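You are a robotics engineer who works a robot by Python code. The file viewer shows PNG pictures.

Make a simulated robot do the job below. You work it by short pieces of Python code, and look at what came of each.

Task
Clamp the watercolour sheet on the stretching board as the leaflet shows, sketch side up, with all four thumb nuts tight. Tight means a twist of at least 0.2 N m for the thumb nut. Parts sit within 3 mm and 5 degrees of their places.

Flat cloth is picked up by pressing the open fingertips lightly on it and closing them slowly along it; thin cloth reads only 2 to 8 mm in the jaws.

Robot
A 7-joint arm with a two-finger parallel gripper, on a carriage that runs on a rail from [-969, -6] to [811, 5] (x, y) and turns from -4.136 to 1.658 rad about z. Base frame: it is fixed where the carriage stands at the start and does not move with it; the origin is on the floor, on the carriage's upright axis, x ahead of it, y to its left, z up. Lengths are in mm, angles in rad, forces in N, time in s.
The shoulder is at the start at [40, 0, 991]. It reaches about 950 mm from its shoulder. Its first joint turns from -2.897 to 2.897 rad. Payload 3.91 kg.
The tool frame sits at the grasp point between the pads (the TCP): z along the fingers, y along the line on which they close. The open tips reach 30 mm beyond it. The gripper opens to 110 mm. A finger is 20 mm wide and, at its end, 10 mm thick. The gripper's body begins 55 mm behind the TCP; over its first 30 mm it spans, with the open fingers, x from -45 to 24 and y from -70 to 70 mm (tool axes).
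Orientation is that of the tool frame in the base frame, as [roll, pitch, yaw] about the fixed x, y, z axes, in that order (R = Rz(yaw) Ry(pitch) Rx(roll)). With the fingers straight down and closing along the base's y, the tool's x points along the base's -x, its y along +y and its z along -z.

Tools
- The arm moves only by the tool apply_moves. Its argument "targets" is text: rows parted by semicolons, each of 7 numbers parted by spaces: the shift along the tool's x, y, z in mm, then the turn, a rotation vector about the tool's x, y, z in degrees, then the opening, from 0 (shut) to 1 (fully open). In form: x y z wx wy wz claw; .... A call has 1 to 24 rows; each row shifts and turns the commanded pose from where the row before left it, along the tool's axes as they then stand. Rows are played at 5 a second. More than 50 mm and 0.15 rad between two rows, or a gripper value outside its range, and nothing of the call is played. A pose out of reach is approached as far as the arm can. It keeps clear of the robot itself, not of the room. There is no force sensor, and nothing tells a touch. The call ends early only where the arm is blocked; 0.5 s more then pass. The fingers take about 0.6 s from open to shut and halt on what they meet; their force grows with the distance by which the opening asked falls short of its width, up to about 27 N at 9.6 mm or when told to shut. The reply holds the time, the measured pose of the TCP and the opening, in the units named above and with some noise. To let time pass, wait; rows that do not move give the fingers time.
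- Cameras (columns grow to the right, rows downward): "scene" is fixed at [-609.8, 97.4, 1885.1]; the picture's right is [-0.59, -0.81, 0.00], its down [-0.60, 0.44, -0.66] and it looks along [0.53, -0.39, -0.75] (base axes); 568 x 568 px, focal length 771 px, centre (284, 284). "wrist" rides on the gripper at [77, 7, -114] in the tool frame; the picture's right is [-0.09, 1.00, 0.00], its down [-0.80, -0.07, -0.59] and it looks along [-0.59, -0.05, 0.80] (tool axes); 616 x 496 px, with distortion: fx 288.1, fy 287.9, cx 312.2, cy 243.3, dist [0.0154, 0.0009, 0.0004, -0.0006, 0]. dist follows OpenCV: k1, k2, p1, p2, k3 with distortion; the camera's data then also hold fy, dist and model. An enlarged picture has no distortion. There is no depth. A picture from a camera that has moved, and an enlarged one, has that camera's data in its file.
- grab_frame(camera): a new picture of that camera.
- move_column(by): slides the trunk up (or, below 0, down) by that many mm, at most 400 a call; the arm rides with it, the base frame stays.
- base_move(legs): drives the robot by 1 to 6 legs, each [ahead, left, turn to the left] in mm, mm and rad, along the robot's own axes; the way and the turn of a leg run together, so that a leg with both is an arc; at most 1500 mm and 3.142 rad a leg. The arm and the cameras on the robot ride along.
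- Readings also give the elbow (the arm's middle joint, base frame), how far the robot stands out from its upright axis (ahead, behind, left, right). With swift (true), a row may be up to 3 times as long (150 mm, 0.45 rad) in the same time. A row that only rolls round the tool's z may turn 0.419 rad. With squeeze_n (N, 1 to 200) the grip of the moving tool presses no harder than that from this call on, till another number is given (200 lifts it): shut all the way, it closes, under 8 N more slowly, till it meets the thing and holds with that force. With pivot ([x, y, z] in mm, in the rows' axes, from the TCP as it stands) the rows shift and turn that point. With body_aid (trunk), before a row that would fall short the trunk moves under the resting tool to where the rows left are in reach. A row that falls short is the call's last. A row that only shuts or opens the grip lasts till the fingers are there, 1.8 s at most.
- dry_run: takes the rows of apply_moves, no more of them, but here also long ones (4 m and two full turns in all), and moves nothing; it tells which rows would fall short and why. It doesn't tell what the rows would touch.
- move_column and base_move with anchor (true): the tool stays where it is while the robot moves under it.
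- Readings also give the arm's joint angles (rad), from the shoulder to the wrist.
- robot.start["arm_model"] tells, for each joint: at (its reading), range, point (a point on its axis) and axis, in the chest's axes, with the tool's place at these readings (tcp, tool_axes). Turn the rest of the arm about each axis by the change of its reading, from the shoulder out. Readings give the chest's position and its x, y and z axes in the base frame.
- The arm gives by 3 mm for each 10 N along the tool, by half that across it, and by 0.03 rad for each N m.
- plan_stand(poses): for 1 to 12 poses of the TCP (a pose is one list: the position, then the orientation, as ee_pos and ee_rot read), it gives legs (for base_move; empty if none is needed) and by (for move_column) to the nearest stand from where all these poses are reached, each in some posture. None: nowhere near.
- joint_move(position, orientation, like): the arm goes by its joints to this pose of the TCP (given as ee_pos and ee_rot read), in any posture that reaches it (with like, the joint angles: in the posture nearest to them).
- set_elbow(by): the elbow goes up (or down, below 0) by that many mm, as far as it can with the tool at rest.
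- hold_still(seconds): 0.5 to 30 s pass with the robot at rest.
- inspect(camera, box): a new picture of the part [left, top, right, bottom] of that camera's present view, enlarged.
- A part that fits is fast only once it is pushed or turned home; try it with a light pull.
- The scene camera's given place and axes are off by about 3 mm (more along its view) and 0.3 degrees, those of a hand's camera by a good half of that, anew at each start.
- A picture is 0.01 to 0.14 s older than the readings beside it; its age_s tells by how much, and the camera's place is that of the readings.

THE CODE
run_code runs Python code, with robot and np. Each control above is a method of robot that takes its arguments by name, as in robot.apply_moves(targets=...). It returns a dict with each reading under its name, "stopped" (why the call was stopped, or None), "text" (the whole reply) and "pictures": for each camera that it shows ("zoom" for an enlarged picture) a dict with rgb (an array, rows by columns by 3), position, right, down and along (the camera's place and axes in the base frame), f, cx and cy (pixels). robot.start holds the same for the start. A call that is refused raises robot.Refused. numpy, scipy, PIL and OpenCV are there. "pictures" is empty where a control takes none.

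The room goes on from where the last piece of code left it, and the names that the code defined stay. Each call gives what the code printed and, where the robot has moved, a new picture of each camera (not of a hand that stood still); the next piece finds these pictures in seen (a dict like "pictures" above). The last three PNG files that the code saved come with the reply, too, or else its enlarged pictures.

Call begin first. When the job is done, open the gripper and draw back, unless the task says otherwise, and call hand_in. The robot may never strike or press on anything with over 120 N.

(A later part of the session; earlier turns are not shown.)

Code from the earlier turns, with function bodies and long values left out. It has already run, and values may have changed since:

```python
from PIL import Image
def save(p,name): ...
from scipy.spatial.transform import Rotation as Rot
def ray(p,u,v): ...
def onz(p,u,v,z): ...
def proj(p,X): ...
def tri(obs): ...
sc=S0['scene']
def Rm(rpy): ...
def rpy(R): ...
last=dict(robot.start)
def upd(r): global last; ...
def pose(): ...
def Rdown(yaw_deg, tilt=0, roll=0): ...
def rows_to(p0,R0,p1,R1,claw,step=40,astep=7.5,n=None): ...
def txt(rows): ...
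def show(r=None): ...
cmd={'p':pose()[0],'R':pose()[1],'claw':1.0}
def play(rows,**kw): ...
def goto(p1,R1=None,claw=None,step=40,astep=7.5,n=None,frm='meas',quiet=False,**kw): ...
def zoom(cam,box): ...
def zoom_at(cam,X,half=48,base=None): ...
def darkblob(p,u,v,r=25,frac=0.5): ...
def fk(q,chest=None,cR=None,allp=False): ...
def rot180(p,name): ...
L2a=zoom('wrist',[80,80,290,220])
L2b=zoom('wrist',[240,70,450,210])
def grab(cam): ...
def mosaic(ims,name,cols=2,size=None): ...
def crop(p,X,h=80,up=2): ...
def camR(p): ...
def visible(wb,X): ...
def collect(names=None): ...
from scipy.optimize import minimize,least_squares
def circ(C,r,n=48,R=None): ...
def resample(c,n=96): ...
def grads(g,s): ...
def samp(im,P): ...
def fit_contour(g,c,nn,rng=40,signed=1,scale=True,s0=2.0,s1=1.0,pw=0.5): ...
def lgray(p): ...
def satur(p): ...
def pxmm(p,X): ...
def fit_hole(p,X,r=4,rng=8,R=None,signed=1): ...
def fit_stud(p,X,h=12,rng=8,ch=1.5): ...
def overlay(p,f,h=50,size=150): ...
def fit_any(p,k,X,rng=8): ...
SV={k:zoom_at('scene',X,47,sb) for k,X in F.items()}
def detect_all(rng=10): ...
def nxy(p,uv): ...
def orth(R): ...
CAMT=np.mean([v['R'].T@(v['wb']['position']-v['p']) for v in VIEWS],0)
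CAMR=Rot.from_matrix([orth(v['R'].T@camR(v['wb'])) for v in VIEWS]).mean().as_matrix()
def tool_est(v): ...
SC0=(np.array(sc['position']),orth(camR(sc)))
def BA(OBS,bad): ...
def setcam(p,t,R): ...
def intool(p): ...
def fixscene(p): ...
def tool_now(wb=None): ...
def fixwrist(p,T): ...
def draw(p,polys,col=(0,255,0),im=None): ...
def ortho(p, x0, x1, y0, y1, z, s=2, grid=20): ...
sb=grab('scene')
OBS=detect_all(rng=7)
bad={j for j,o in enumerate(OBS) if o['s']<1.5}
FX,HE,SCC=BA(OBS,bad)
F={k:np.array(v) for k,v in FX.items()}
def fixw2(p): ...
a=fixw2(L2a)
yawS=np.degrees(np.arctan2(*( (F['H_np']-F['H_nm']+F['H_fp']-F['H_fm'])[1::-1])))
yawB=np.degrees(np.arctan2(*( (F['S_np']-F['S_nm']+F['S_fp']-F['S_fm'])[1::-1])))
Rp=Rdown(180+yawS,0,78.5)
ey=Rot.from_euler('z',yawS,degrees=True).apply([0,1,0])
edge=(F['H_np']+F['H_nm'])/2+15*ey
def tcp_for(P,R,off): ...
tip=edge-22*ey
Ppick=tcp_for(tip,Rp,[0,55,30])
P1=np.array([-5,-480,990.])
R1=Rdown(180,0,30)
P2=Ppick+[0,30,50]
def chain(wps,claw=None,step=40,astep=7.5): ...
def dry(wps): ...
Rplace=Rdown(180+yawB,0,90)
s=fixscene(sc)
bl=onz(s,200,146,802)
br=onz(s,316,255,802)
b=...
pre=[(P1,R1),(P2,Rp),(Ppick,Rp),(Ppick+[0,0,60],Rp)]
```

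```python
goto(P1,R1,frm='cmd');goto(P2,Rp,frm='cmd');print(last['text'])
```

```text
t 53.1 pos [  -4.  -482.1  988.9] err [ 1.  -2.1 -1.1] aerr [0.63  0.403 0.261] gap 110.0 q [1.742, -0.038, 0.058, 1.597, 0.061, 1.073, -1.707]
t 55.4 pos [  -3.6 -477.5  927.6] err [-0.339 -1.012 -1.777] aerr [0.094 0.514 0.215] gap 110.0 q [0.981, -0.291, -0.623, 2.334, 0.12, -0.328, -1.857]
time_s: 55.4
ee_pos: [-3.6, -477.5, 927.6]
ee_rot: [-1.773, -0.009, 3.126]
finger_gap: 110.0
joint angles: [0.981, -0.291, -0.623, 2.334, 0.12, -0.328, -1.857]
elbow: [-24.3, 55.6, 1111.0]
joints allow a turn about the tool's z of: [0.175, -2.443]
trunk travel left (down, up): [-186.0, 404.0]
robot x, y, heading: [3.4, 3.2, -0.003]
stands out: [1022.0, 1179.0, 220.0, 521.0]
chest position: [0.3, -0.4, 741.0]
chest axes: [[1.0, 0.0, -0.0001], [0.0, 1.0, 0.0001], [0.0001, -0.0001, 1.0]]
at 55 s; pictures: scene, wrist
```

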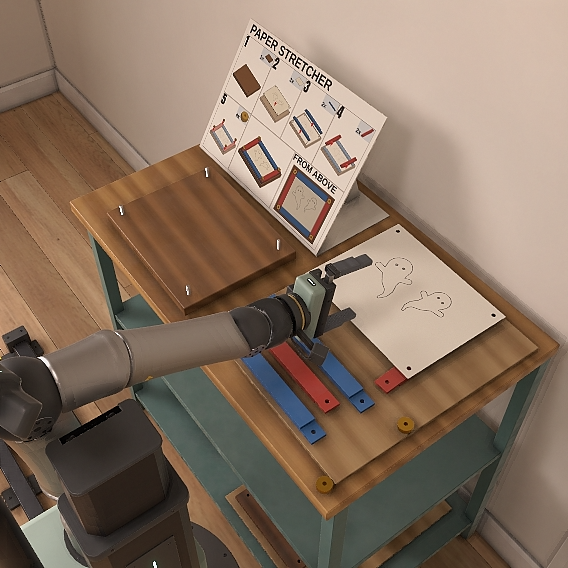

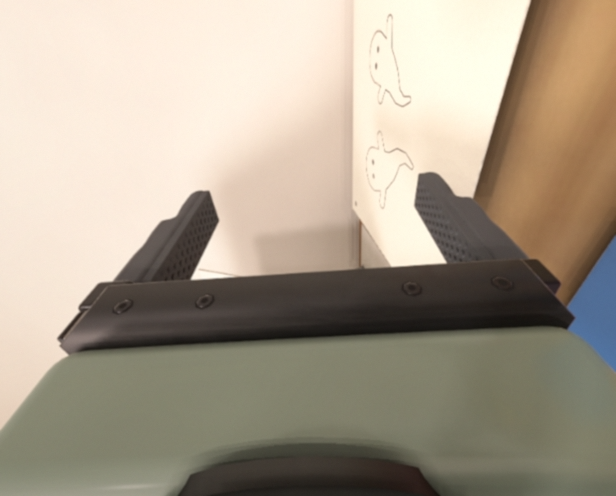

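```python
def est():
    upd(robot.hold_still(seconds=0.5)); return tool_now()
def servo(P,R,it=2,tol=0.5,atol=0.15,verbose=True,**kw):
    # move from the estimated true pose to P,R
    P=np.array(P,float)
    for i in range(it):
        p,Rr=est()
        if i>0 and np.linalg.norm(p-P)<tol and np.degrees(np.linalg.norm(Rot.from_matrix(Rr@R.T).as_rotvec()))<atol: break
        play(rows_to(p,Rr,P,R,cmd['claw'],**kw))
        if last['stopped']: break
    cmd.update(p=P,R=R)
    p,Rr=est()
    if verbose: print('t',last['time_s'],'at',p,'err',p-P,'aerr',np.degrees(Rot.from_matrix(Rr@R.T).as_rotvec()),'gap',last['finger_gap'],'q',last['joint angles'])
    return p,Rr
def finger_polys(T,gap=110,sides=(1,-1)):
    out=[]
    for s in sides:
        y=s*gap/2
        for x in (10,-10):
            out.append(np.array([[x,y,-30],[x,y,30],[x,y+s*10,30],[x,y+s*10,0],[x,y+s*15,0],[x,y+s*15,-55]])@T[1].T+T[0])
        out.append(np.array([[10,y,30],[-10,y,30]])@T[1].T+T[0])
    return out
def sheet_polys(C,R):
    return [np.array([[-145,-115,0],[145,-115,0],[145,115,0],[-145,115,0],[-145,-115,0]])@R.T+C]+[np.vstack([c,c[:1]]) for c in [circ(C+R@[x,y,0],4,R=R) for x in (-130,130) for y in (-100,100)]]
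Csh=np.mean([F[k] for k in F if k[0]=='H'],0)+[0,0,0.4];Rsh=Rot.from_euler('z',yawS,degrees=True).as_matrix()
T=servo(Ppick+32*ey+[0,0,8],Rp,step=15)
def check_pick(T):
    tipw=T[0]+T[1]@[0,55,30]; print('pad tip',tipw,'outer tip',T[0]+T[1]@[0,65,30],'body',T[0]+T[1]@[0,70,-55])
    wb=fixwrist(grab('wrist'),T); z=fixwrist(zoom_at('wrist',tipw,70,wb),T)
    ln=[np.array([[x,-503+(-x-3)*0.0193,825.8] for x in np.linspace(-60,100,9)])]
    a=draw(z,ln+finger_polys(T,last['finger_gap'],(1,)))
    zs=fixscene(zoom_at('scene',tipw,47,fixscene(grab('scene'))))
    b=draw(zs,sheet_polys(Csh,Rsh)+finger_polys(T,last['finger_gap'],(1,)))
    mosaic([np.rot90(a,-1),b],'a.png')
check_pick(T)
```

```text
t 58.4 at [  -1.853 -474.767  887.756] err [ 0.79  -0.273  0.379] aerr [ 0.368 -0.258 -0.244] gap 110.0 q [0.922, -0.243, -0.693, 2.414, 0.061, -0.45, -1.773]
pad tip [  -2.016 -492.81   827.761] outer tip [  -1.925 -490.754  817.975] body [   0.009 -406.566  830.571]
at 58 s; pictures: scene, wrist, a.png
```

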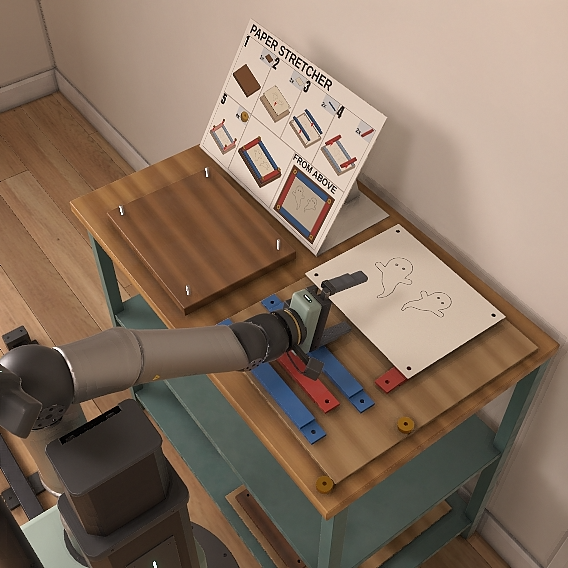

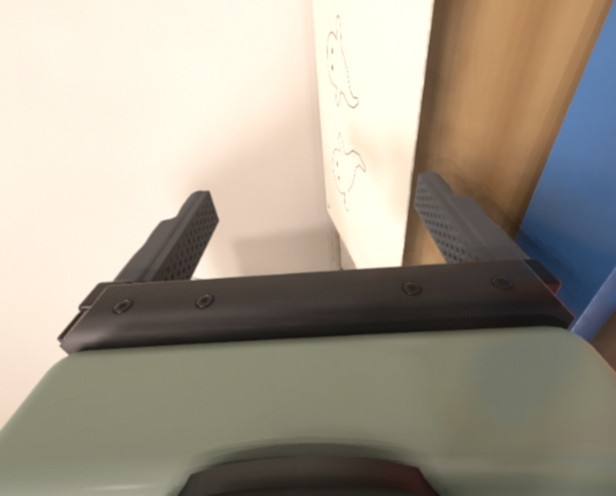

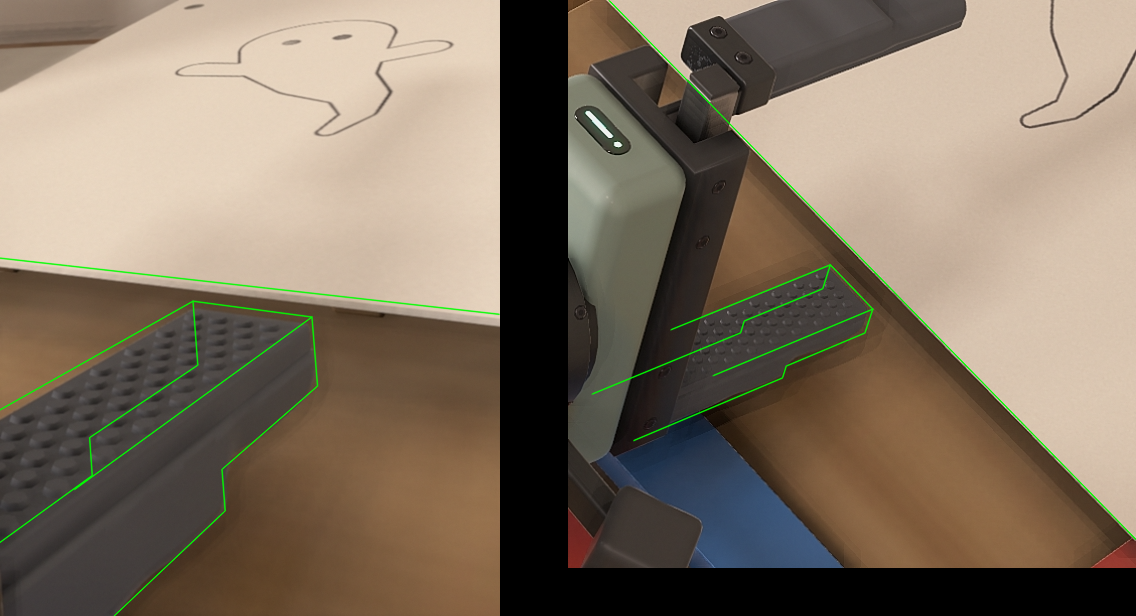

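```python
Rp=Rdown(180+yawS,0,78)
def tipP(d,z): 
    t=edge-d*ey; t=np.array([t[0],t[1],z]); return tcp_for(t,Rp,[0,55,30])
T=servo(tipP(-5,821.8),Rp,step=5)
T=servo(tipP(10,820.5),Rp,it=1,step=5)
check_pick(T)
```

```text
t 61.2 at [  -2.364 -479.872  880.906] err [ 0.385  0.145 -0.93 ] aerr [0.368 0.069 0.143] gap 109.7 q [0.892, -0.215, -0.737, 2.407, 0.007, -0.457, -1.724]
t 63.5 at [  -2.67  -495.82   880.956] err [ 0.37  -0.806  0.42 ] aerr [-0.253  0.037 -0.152] gap 110.3 q [0.864, -0.159, -0.775, 2.372, -0.035, -0.478, -1.658]
pad tip [  -3.103 -513.989  821.   ] outer tip [  -3.064 -511.954  811.21 ] body [  -1.204 -427.737  823.619]
at 63 s; pictures: scene, wrist, a.png
```

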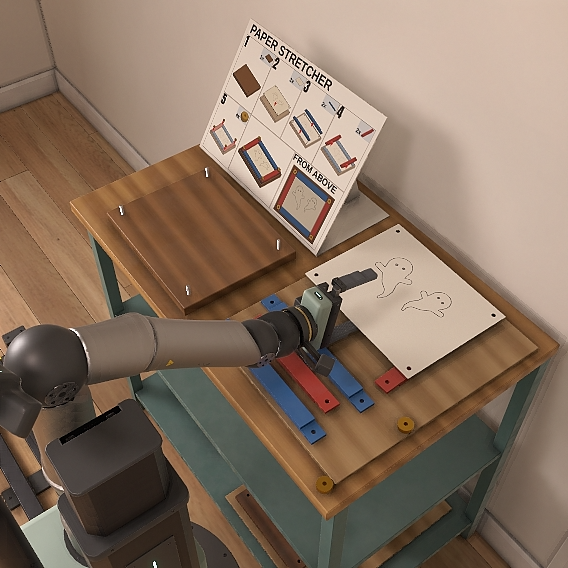

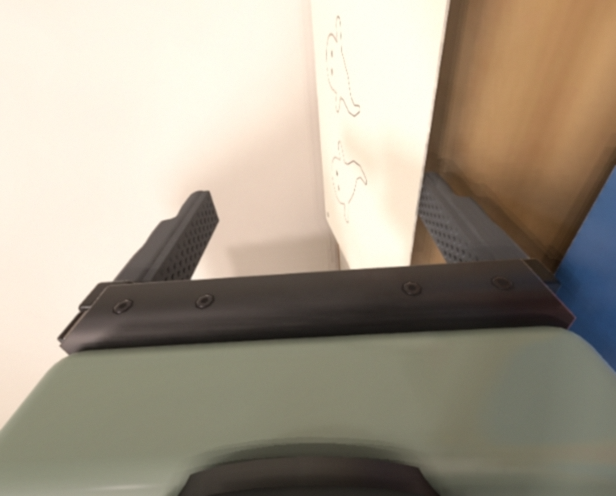

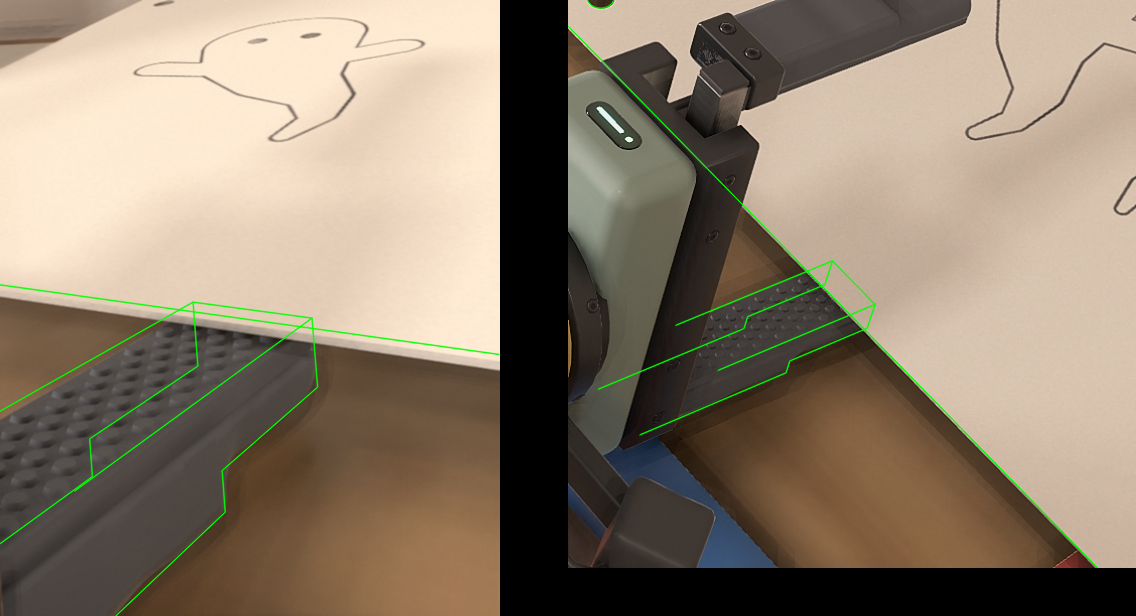

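```python
def rel(dw,drot=None,n=None,claw=None,step=5,**kw):
    # relative move in base axes
    p,R=pose(); claw=cmd['claw'] if claw is None else claw
    R1=R if drot is None else Rot.from_rotvec(np.radians(drot)).as_matrix()@R
    r=play(rows_to(p,R,p+np.array(dw,float),R1,claw,step,7.5,n),**kw)
    cmd['claw']=claw; cmd['p']=cmd['p']+np.array(dw,float)
    if drot is not None: cmd['R']=Rot.from_rotvec(np.radians(drot)).as_matrix()@cmd['R']
    return r
rel(-11*ey+[0,0,-1.6],n=4)
T=est();check_pick(T)
```

```text
pad tip [  -2.754 -524.8    820.27 ] outer tip [  -2.707 -522.765  810.479] body [  -0.834 -438.547  822.882]
at 65 s; pictures: scene, wrist, a.png
```

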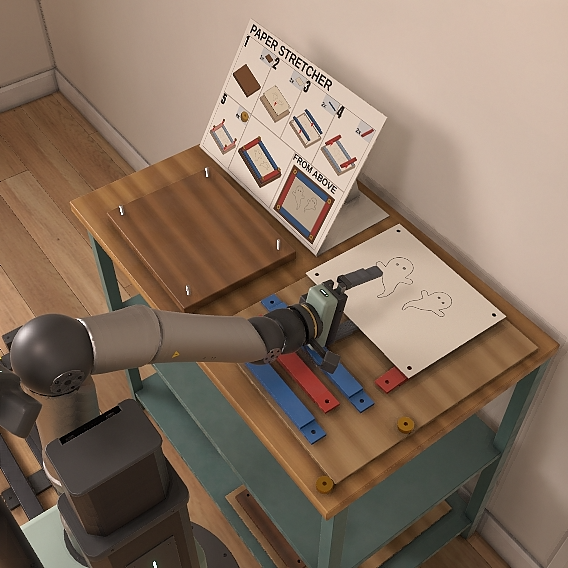

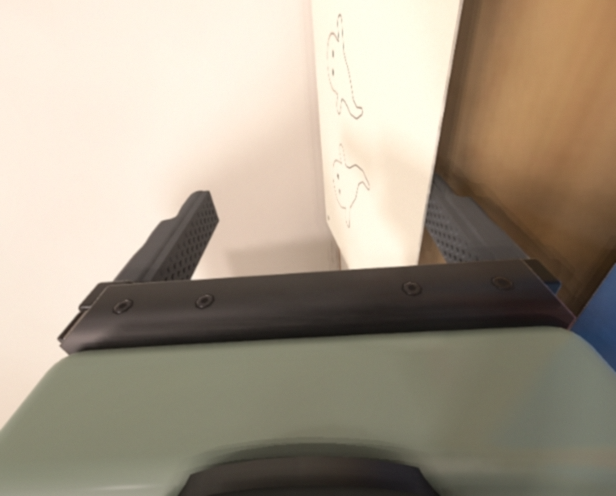

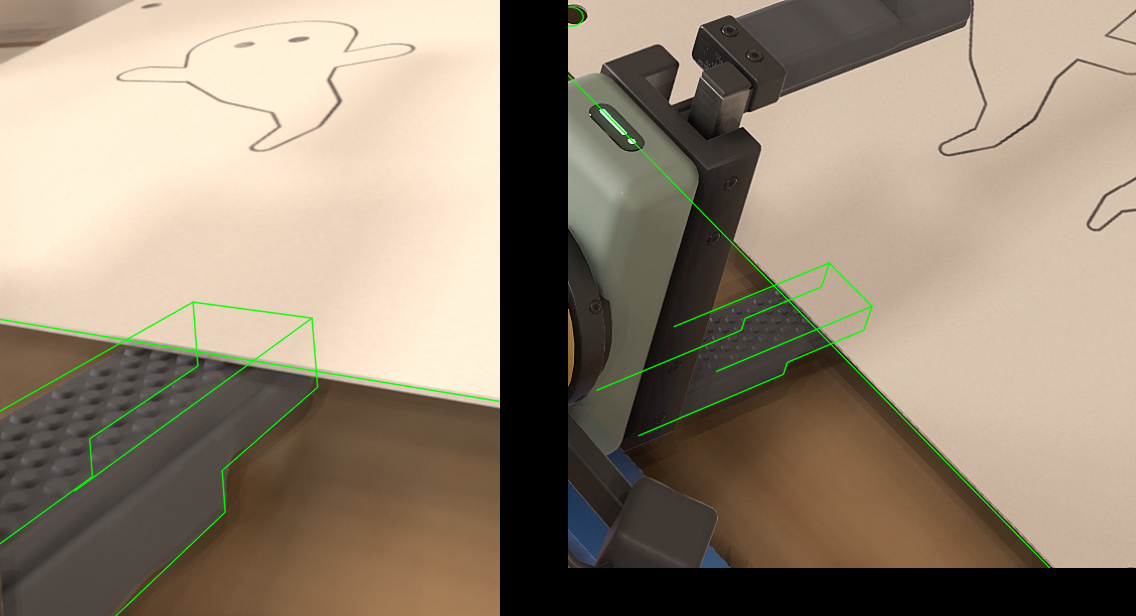

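```python
def jaw(g0,g1,step=4.0,dw=(0,0,0),**kw):
    n=max(1,int(abs(g1-g0)/step)); p,R=pose(); d=R.T@np.array(dw,float)/n
    r=play([list(d)+[0,0,0,(g0+(g1-g0)*(i+1)/n)/110] for i in range(n)],**kw)
    cmd['claw']=g1/110; cmd['p']=cmd['p']+np.array(dw,float); return r
jaw(110,50,dw=(0,0,1));show()
T=est()
z=zoom('wrist',[230,0,530,260]);Image.fromarray(np.rot90(z['rgb'],-1)).save('a.png')
```

```text
t 68.4 pos [-2.7, -508.0, 880.7] rot [-1.776, 0.001, 3.119] gap 50.6 q [0.845, -0.113, -0.803, 2.34, -0.073, -0.482, -1.597] stop None
at 69 s; pictures: scene, wrist, a.png
```

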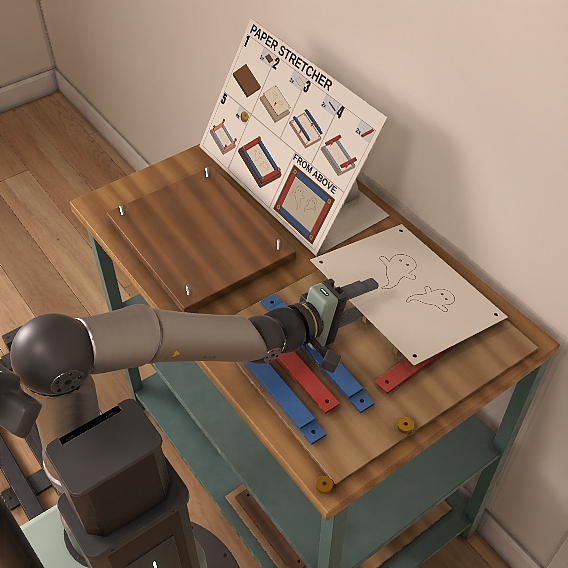

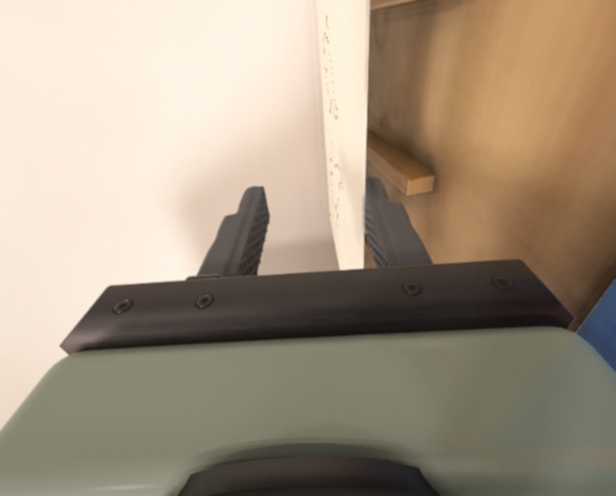

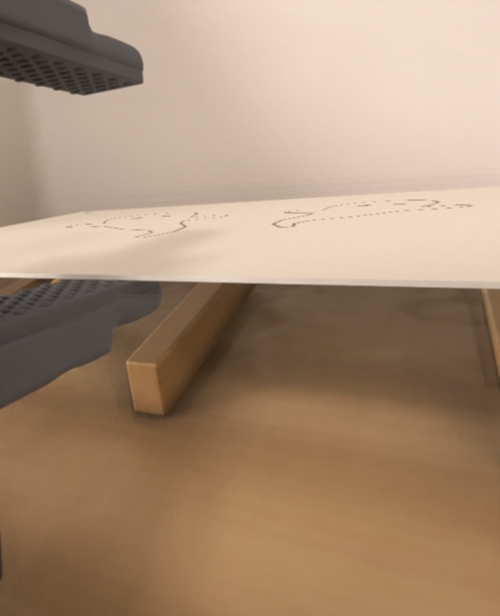

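```python
jaw(50,6,dw=(0,-1,0));show()
play([[0,0,0,0,0,0,0]]*2);cmd['claw']=0;show()
rel([0,0,25],step=4)
T=est();show()
z=zoom('wrist',[200,0,500,260]);Image.fromarray(np.rot90(z['rgb'],-1)).save('a.png')
```

```text
t 72.5 pos [-2.7, -509.9, 879.9] rot [-1.778, 0.001, 3.119] gap 6.3 q [0.845, -0.11, -0.81, 2.339, -0.084, -0.483, -1.587] stop None
t 73.1 pos [-2.7, -509.9, 879.8] rot [-1.78, 0.001, 3.119] gap 0.3 q [0.845, -0.11, -0.808, 2.339, -0.084, -0.482, -1.587] stop None
t 75.3 pos [-3.3, -508.7, 906.6] rot [-1.78, 0.001, 3.119] gap 0.3 q [0.874, -0.162, -0.754, 2.293, -0.012, -0.393, -1.674] stop None
at 75 s; pictures: scene, wrist, a.png
```

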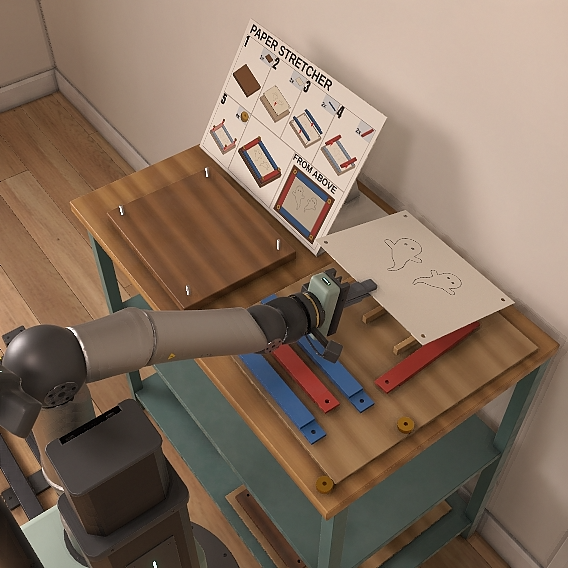

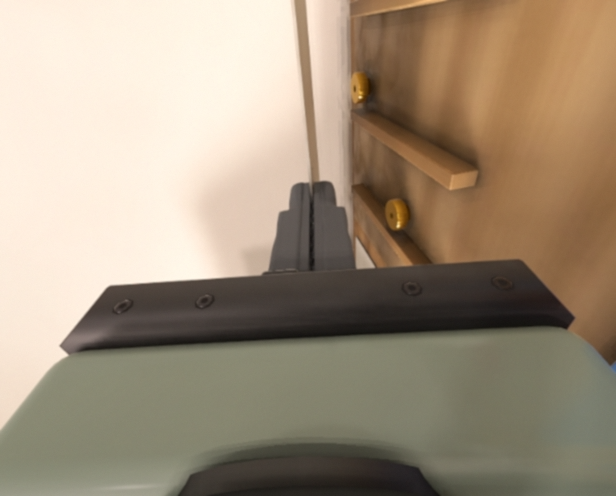

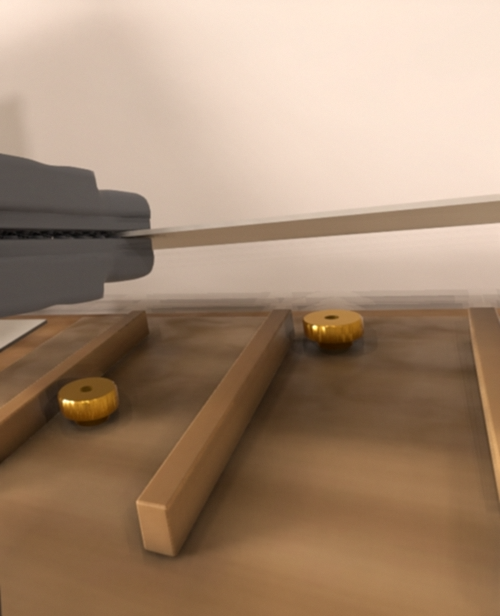

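```python
HL=np.array([[130,100,0],[-130,100,0],[130,-100,0],[-130,-100,0.]]) # np,nm,fp,fm
def sheet_guess(T):
    return T[0]+T[1]@SinT[0],T[1]@SinT[1]
SinT=(np.array([0,0,30-21+115.]),np.array([[-1,0,0],[0,0,-1],[0,-1,0.]]))
def meas_sheet(T,rng=10,save_as='a.png',sig_plane=0.5):
    C,R=sheet_guess(T); sb=fixscene(grab('scene')); ob=[];ims=[]
    for h in HL:
        X=C+R@h; z=fixscene(zoom_at('scene',X,47,sb)); f=fit_hole(z,X,4,rng,R=R); ob.append((z,f)); ims.append(overlay(z,f,40,240))
    if save_as: mosaic(ims,save_as,4)
    def res(x):
        C1=C+x[:3];R1=Rot.from_rotvec(x[3:]*1e-3).as_matrix()@R
        o=[(proj(z,C1+R1@h)-f['uv'])/pxmm(z,C1+R1@h)/0.12 for (z,f),h in zip(ob,HL) if f['s']>1.5]
        g=T[1].T@(C1+R1@[0,105,0]-T[0])
        rr=Rot.from_matrix(R.T@R1).as_rotvec()
        return np.r_[np.ravel(o),g[1]/sig_plane,rr[:2]/0.01]
    r=least_squares(res,np.zeros(6)); x=r.x
    C1=C+x[:3];R1=Rot.from_rotvec(x[3:]*1e-3).as_matrix()@R
    print('scores',[round(f['s'],1) for z,f in ob],'res',np.round(r.fun,1))
    print('sheet C',C1,'rot',np.degrees(Rot.from_matrix(R1).as_rotvec()),'in tool',T[1].T@(C1-T[0]),np.degrees(Rot.from_matrix(T[1].T@R1@np.array([[-1,0,0],[0,0,-1],[0,-1,0.]]).T).as_rotvec()))
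    return C1,R1,ob
goto([-3,-490,960],Rplace,step=8,astep=1.5,frm='cmd')
T=est();C1,R1s,ob=meas_sheet(T)
```

```text
t 77.5 pos [  -2.8 -491.3  959.6] err [ 0.2 -1.3 -0.4] aerr [-0.332  0.007 -0.413] gap 0.3 q [0.874, -0.262, -0.712, 2.332, 0.044, -0.571, -1.777]
scores [np.float64(2.5), np.float64(2.4), np.float64(2.1), np.float64(1.7)] res [ 0.4  0.2 -0.1 -0.  -0.1 -0.1 -0.2 -0.  -0.4  0.5 -0.1]
sheet C [  -3.997 -619.664  959.7  ] rot [-0.03  -0.084 -1.142] in tool [ -1.806   0.285 128.042] [-0.276 -0.251  0.039]
at 78 s; pictures: scene, wrist, a.png
```

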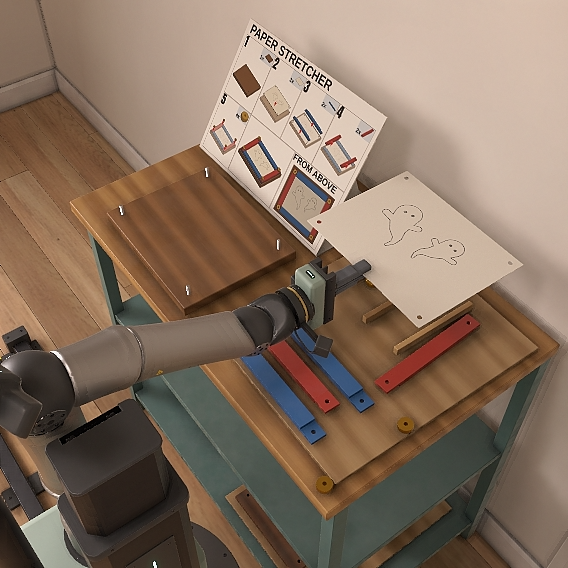

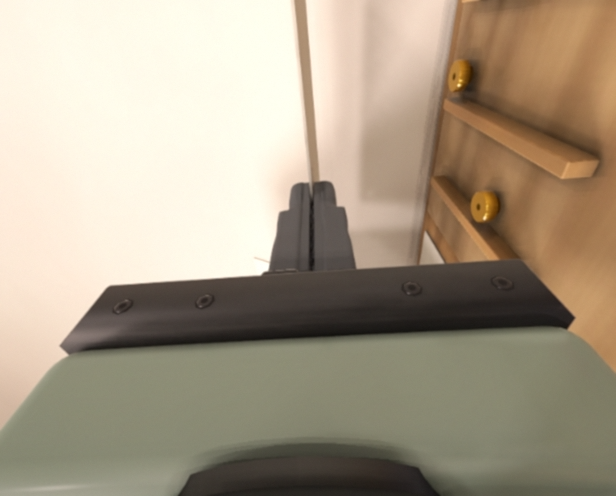

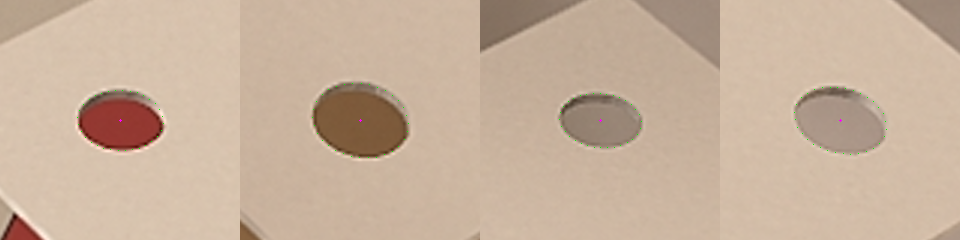

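```python
SinT=(T[1].T@(C1-T[0]),T[1].T@R1s)
via=[([0,-450,1030],Rplace),([10,-410,1040],Rplace),([150,-350,1040],Rplace),([357,-300,990],Rplace),([357,-280,900],Rplace)]
print(robot.dry_run(targets=txt(chain(via+[([357,-278,836],Rplace),([357,-230,836],Rplace)],step=60,astep=60)))['text'])
for P,Rr in via[:3]:
    goto(P,Rr,step=14,frm='cmd')
    if last['stopped']: break
print(last['elbow'])
```

```text
every row is in reach
t 80.5 pos [   0.8 -450.4 1029.5] err [ 0.8 -0.4 -0.5] aerr [-0.275  0.006 -0.413] gap 0.3 q [1.398, -0.391, -0.227, 2.276, -0.042, -0.326, -1.616]
t 81.8 pos [  12.  -412.2 1039.1] err [ 2.  -2.2 -0.9] aerr [-0.332  0.007 -0.413] gap 0.3 q [1.473, -0.508, -0.136, 2.332, 0.01, -0.262, -1.646]
t 84.3 pos [ 151.  -351.5 1038.9] err [ 1.  -1.5 -1.1] aerr [-0.332  0.007 -0.413] gap 0.3 q [1.965, -0.768, 0.541, 2.365, 0.382, -0.101, -1.585]
[149.2, 215.0, 1037.7]
at 84 s; pictures: scene, wrist
```

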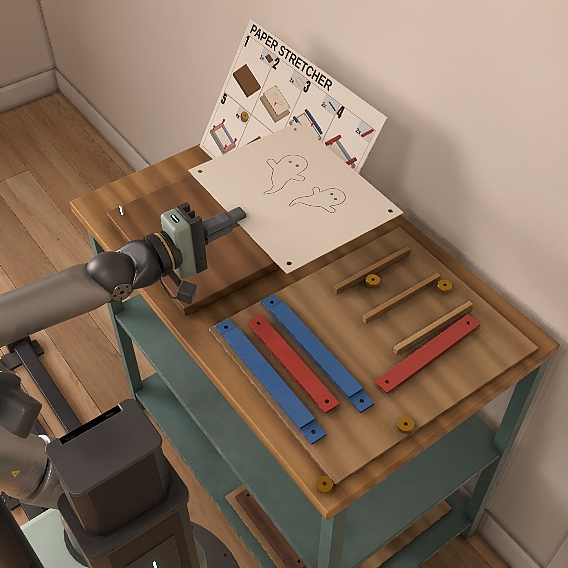

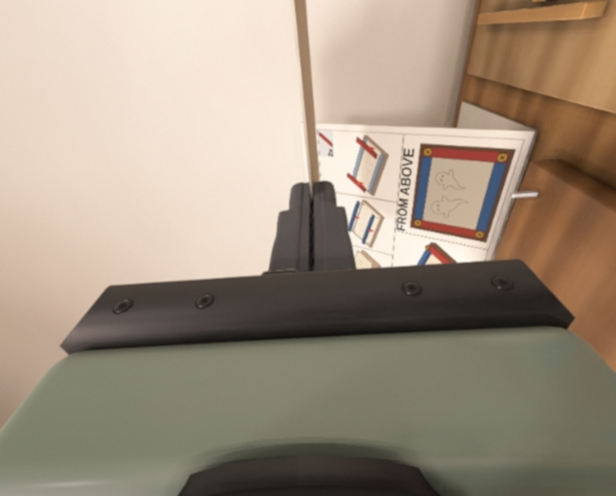

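```python
for P,Rr in via[3:]:
    goto(P,Rr,step=14,frm='cmd')
    if last['stopped']: break
print(last['elbow'],last['stands out'])
T=est();C1,R1s,ob=meas_sheet(T)
CB=np.mean([F[k] for k in F if k[0]=='S'],0);RB=Rot.from_euler('z',yawB,degrees=True).as_matrix();print(CB)
```

```text
t 87.9 pos [ 358.1 -303.   991. ] err [ 1.1 -3.   1. ] aerr [-0.389  0.009 -0.585] gap 0.3 q [2.327, -1.279, 1.0, 2.147, 0.663, 0.291, -1.251]
t 89.7 pos [ 357.5 -283.9  900. ] err [ 0.5 -3.9  0. ] aerr [-0.275  0.006 -0.527] gap 0.3 q [2.26, -1.431, 1.147, 2.311, 0.738, 0.222, -1.143]
[302.9, 268.3, 810.3] [1022.0, 1179.0, 341.0, 314.0]
scores [np.float64(2.4), np.float64(3.2), np.float64(1.3), np.float64(3.2)] res [ 0.2  0.   0.2  0.  -0.4 -0.  -0.4 -0.  -0.1]
sheet C [ 356.839 -411.834  899.644] rot [ 0.004 -0.115 -1.128] in tool [ -1.847   0.292 127.518] [-0.266 -0.29   0.079]
[ 355.362 -406.327  848.521]
at 90 s; pictures: scene, wrist, a.png
```

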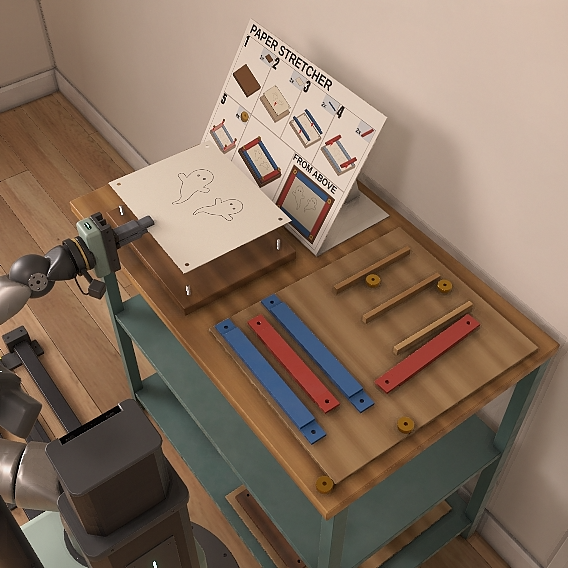

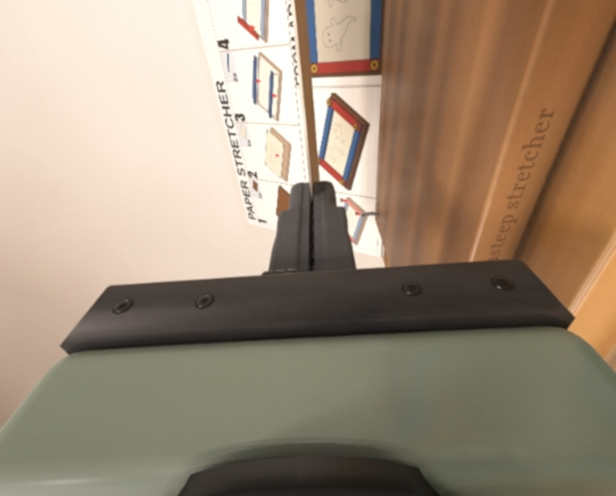

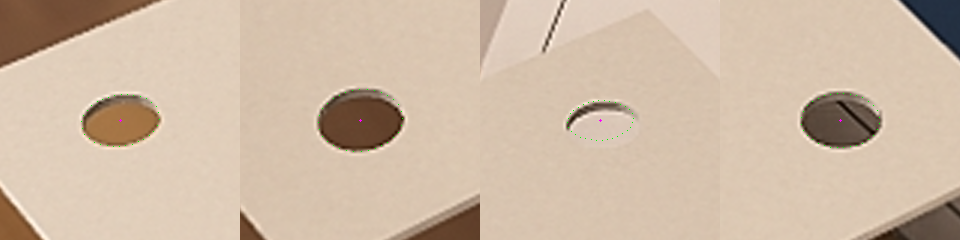

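```python
r=upd(robot.set_elbow(by=130));show();print(last['elbow'])
def move_obj(C,R,Ct,Rt,T,step=5,n=None):
    # move the tool so that the held thing goes from (C,R) to (Ct,Rt)
    dR=Rt@R.T; p1=Ct+dR@(T[0]-C); R1=dR@T[1]
    print('  shift',p1-T[0],'turn',np.degrees(Rot.from_matrix(dR).as_rotvec()))
    play(rows_to(T[0],T[1],p1,R1,cmd['claw'],step,1.5,n)); cmd.update(p=p1,R=R1)
T=est();C1,R1s,ob=meas_sheet(T)
move_obj(C1,R1s,CB+[0,0,12],RB,T)
T=est();C1,R1s,ob=meas_sheet(T);show()
```

```text
t 92.5 pos [357.9, -283.8, 900.0] rot [-1.566, 0.0, 3.117] gap 0.3 q [2.115, -1.047, 1.307, 2.311, -1.093, 0.337, 0.56] stop None
[242.0, 255.8, 940.0]
scores [np.float64(2.4), np.float64(3.2), np.float64(1.3), np.float64(3.3)] res [ 0.2  0.   0.2  0.  -0.4 -0.  -0.4  0.  -0.1]
sheet C [ 356.634 -411.706  899.495] rot [ 0.012 -0.116 -1.149] in tool [ -1.295   0.337 127.687] [-0.286 -0.238  0.098]
  shift [ -1.612   5.384 -39.001] turn [-0.011  0.116  0.152]
scores [np.float64(2.7), np.float64(4.5), np.float64(3.0), np.float64(4.4)] res [ 0.3  0.3  0.1 -0.2 -0.1 -0.2 -0.4  0.3 -0.4 -0.  -0.3]
sheet C [ 354.929 -405.722  860.693] rot [ 0.03  -0.189 -1.138] in tool [ -1.117   0.275 127.5  ] [-0.271 -0.25   0.207]
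t 95.6 pos [357.2, -277.5, 859.8] rot [-1.566, 0.0, 3.115] gap 0.3 q [2.136, -1.148, 1.372, 2.365, -1.068, 0.284, 0.651] stop None
at 96 s; pictures: scene, wrist, a.png
```

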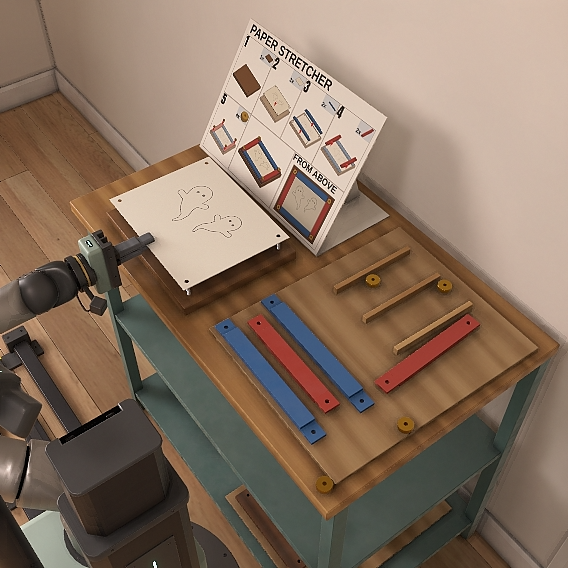

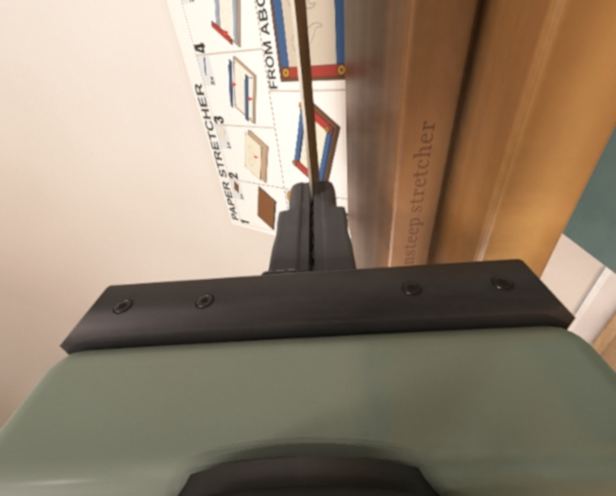

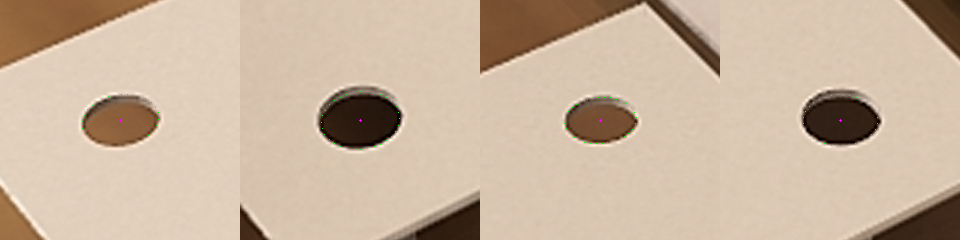

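```python
move_obj(C1,R1s,CB+[0,0,3],RB,T,step=3)
T=est();C1,R1s,ob=meas_sheet(T);show()
SN=['S_np','S_nm','S_fp','S_fm']
def look_studs(name='b.png',h=45,dz=0):
    sb=fixscene(grab('scene'));ims=[]
    for k in SN:
        z=fixscene(zoom_at('scene',F[k],47,sb)); z2=dict(z); z2['rgb']=draw(z,[]); 
        c=crop(z2,F[k]+[0,0,dz],h,300/(2*h)); ims.append(c)
    mosaic(ims,name,4)
look_studs()
```

```text
shift [ 0.116 -0.6   -9.24 ] turn [-0.028  0.19   0.142]
scores [np.float64(3.1), np.float64(4.7), np.float64(3.1), np.float64(4.7)] res [ 0.1  0.1  0.  -0.1 -0.1 -0.1 -0.1  0.1 -0.1  0.  -0.1]
sheet C [ 356.621 -405.266  851.616] rot [ 0.117 -0.169 -0.636] in tool [ -0.905   0.46  128.11 ] [-0.292 -0.235  0.125]
t 97.1 pos [356.8, -276.6, 851.9] rot [-1.568, 0.0, 3.126] gap 0.3 q [2.145, -1.18, 1.384, 2.377, -1.066, 0.257, 0.681] stop None
at 97 s; pictures: scene, wrist, a.png, b.png
```

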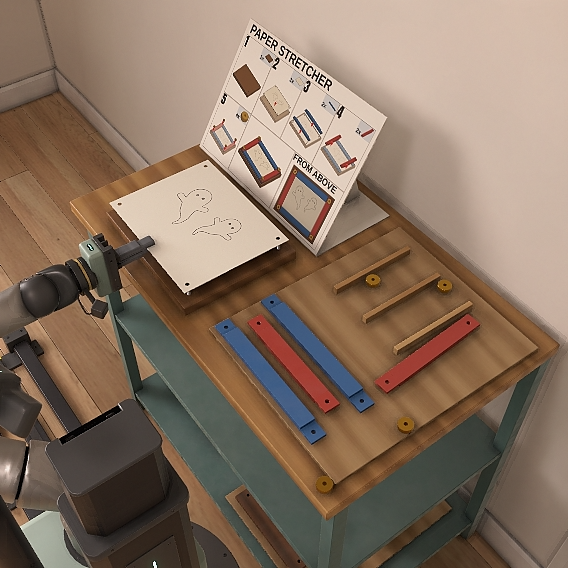

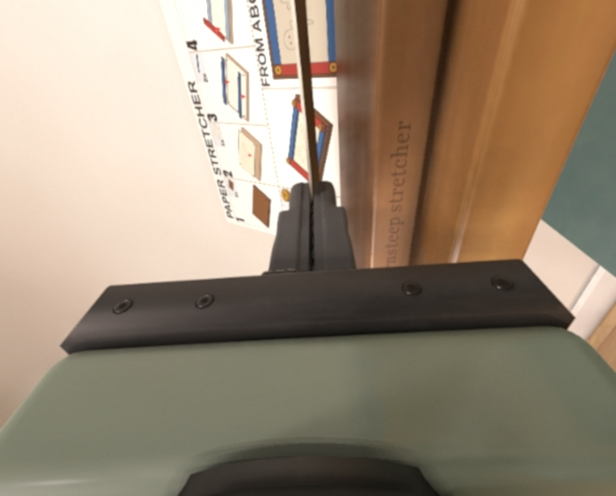

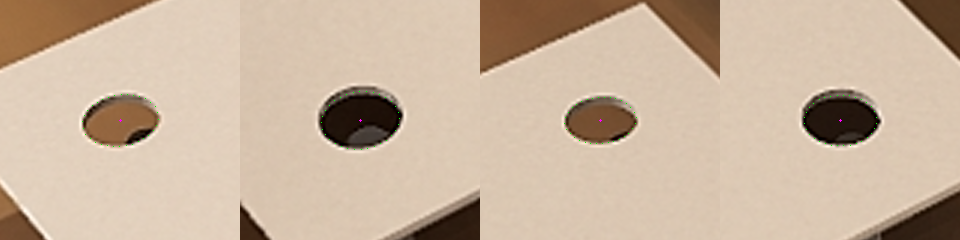

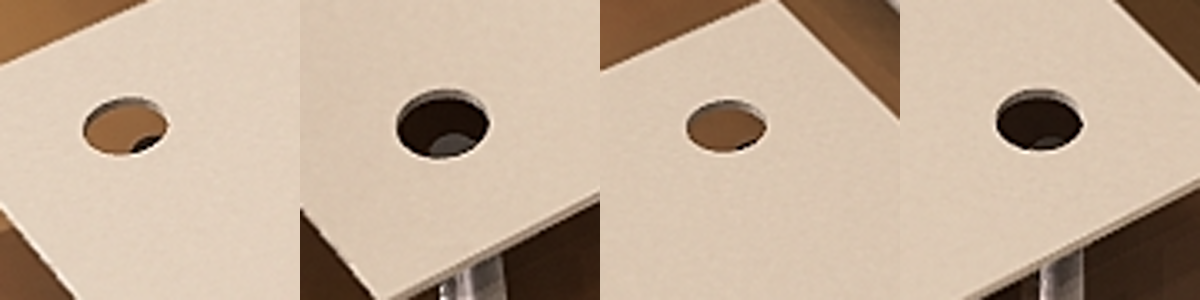

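```python
def hole_err(C,R): return np.array([C+R@h-F[k] for h,k in zip(HL,SN)])
for i in range(4):
    e=hole_err(C1,R1s); print(e.round(1).tolist())
    if np.abs(e[:,:2]).max()<0.6: break
    move_obj(C1,R1s,CB+[0,0,3],RB,T,step=3)
    T=est();C1,R1s,ob=meas_sheet(T)
print(hole_err(C1,R1s))
look_studs()
```

```text
[[0.6, 2.0, 3.8], [0.5, 0.4, 3.3], [2.1, 1.8, 2.9], [1.9, 0.1, 2.4]]
  shift [-0.452 -1.069 -0.358] turn [-0.116  0.17  -0.361]
scores [np.float64(3.3), np.float64(4.7), np.float64(3.5), np.float64(4.7)] res [ 0.   0.1  0.2 -0.1  0.1 -0.1 -0.3  0.1 -0.2  0.1 -0.3]
sheet C [ 355.073 -406.083  851.124] rot [-0.212  0.118 -1.136] in tool [ -0.404   0.465 127.53 ] [-0.318 -0.195  0.191]
[[-0.1, 0.0, 2.1], [-0.2, 0.7, 2.8], [-0.3, -0.2, 2.3], [-0.5, 0.5, 3.1]]
  shift [-0.021 -0.236  0.872] turn [ 0.211 -0.119  0.14 ]
scores [np.float64(3.3), np.float64(4.7), np.float64(3.2), np.float64(4.7)] res [-0.2  0.2  0.1 -0.2  0.2 -0.1 -0.1  0.1  0.1  0.1 -0.1]
sheet C [ 354.369 -406.845  853.076] rot [-0.207  0.125 -1.132] in tool [ -0.409   0.61  127.49 ] [-0.318 -0.269  0.121]
[[-0.8, -0.7, 4.1], [-0.9, -0.1, 4.8], [-1.0, -0.9, 4.2], [-1.2, -0.3, 5.1]]
  shift [ 0.691  0.525 -1.091] turn [ 0.206 -0.127  0.136]
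scores [np.float64(3.3), np.float64(4.7), np.float64(3.4), np.float64(4.7)] res [ 0.3  0.2  0.3 -0.2 -0.  -0.2 -0.6  0.2 -0.6  0.1 -0.3]
sheet C [ 355.715 -406.614  851.   ] rot [ 0.214 -0.063 -0.797] in tool [ -0.889   0.263 127.27 ] [-0.306 -0.255  0.231]
[[-0.1, 0.3, 3.1], [-0.1, -0.6, 3.1], [0.9, 0.1, 1.8], [0.7, -0.9, 1.9]]
  shift [0.089 0.281 0.046] turn [-0.213  0.065 -0.199]
scores [np.float64(3.2), np.float64(4.7), np.float64(3.3), np.float64(4.7)] res [-0.   0.   0.  -0.   0.  -0.  -0.  -0.   0.   0.1 -0.2]
sheet C [ 355.851 -405.606  851.326] rot [ 0.232 -0.033 -0.802] in tool [ -0.507   0.659 127.616] [-0.354 -0.196  0.165]
[[0.09  1.268 3.426]
 [0.008 0.395 3.489]
 [1.05  1.053 2.071]
 [0.809 0.165 2.232]]
at 101 s; pictures: scene, wrist, a.png, b.png
```

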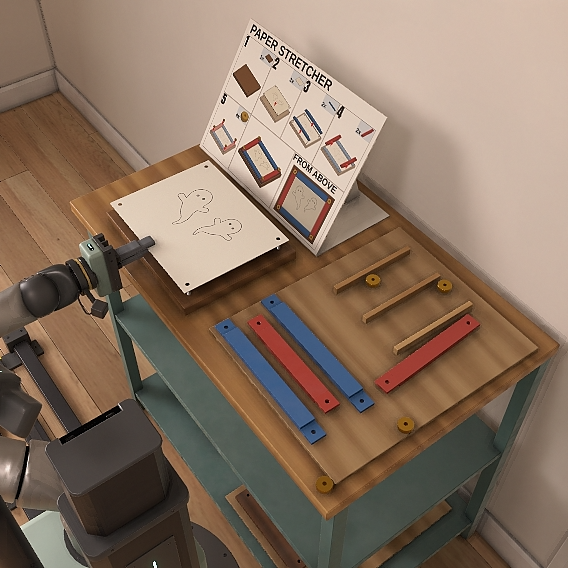

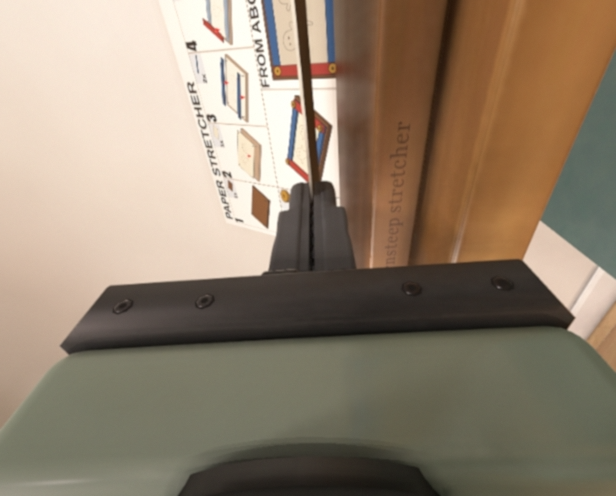

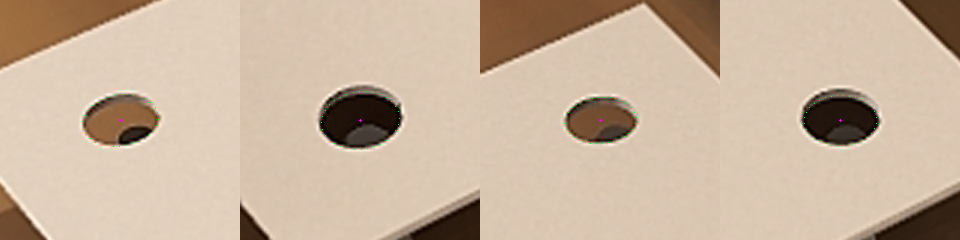

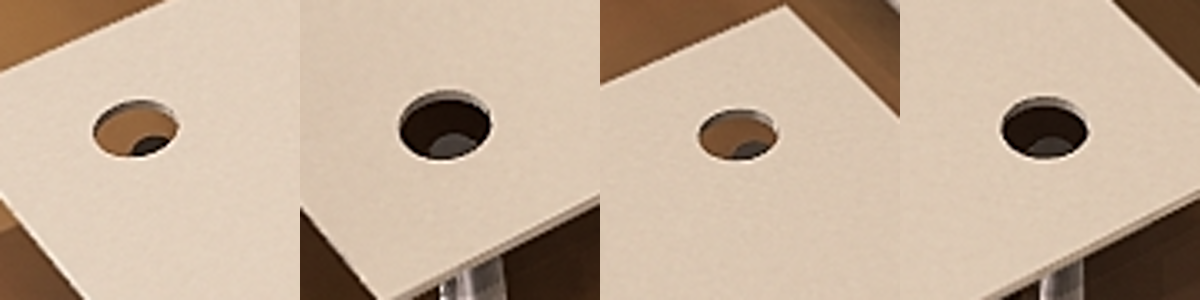

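```python
rel([-0.3,-0.5,-6],n=5)
T=est();show();print(T[0])
look_studs()
```

```text
t 102.8 pos [356.4, -278.2, 845.1] rot [-1.568, -0.003, 3.124] gap 0.3 q [2.154, -1.196, 1.398, 2.382, -1.061, 0.248, 0.693] stop None
[ 356.899 -278.409  845.379]
at 103 s; pictures: scene, wrist, b.png
```

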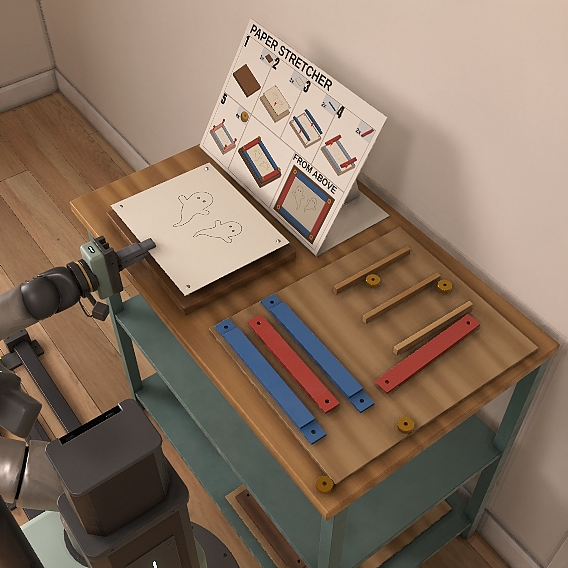

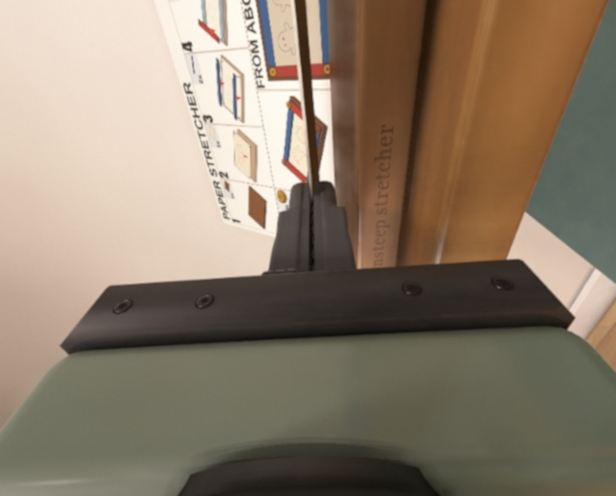

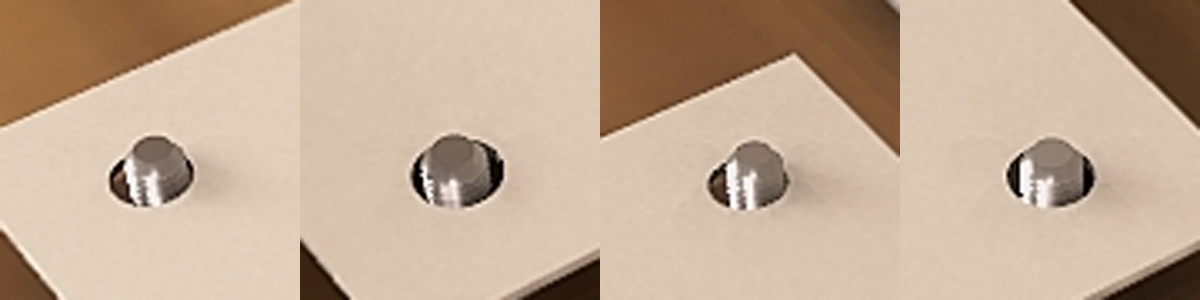

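```python
rel([-0.2,0,-8],n=5)
T=est();print(T[0])
jaw(0,4,step=4,dw=(0,0,1));jaw(4,8,step=4,dw=(0,0,2))
T=est();show();print(T[0])
look_studs(h=60,dz=-10)
z=zoom('wrist',[250,20,500,260]);Image.fromarray(np.rot90(z['rgb'],-1)).save('a.png')
```

```text
[ 356.816 -280.462  837.623]
t 106.7 pos [354.9, -278.1, 840.0] rot [-1.57, -0.003, 3.124] gap 8.0 q [2.155, -1.211, 1.405, 2.391, -1.058, 0.237, 0.703] stop None
[ 355.62  -278.621  839.737]
at 107 s; pictures: scene, wrist, b.png, a.png
```

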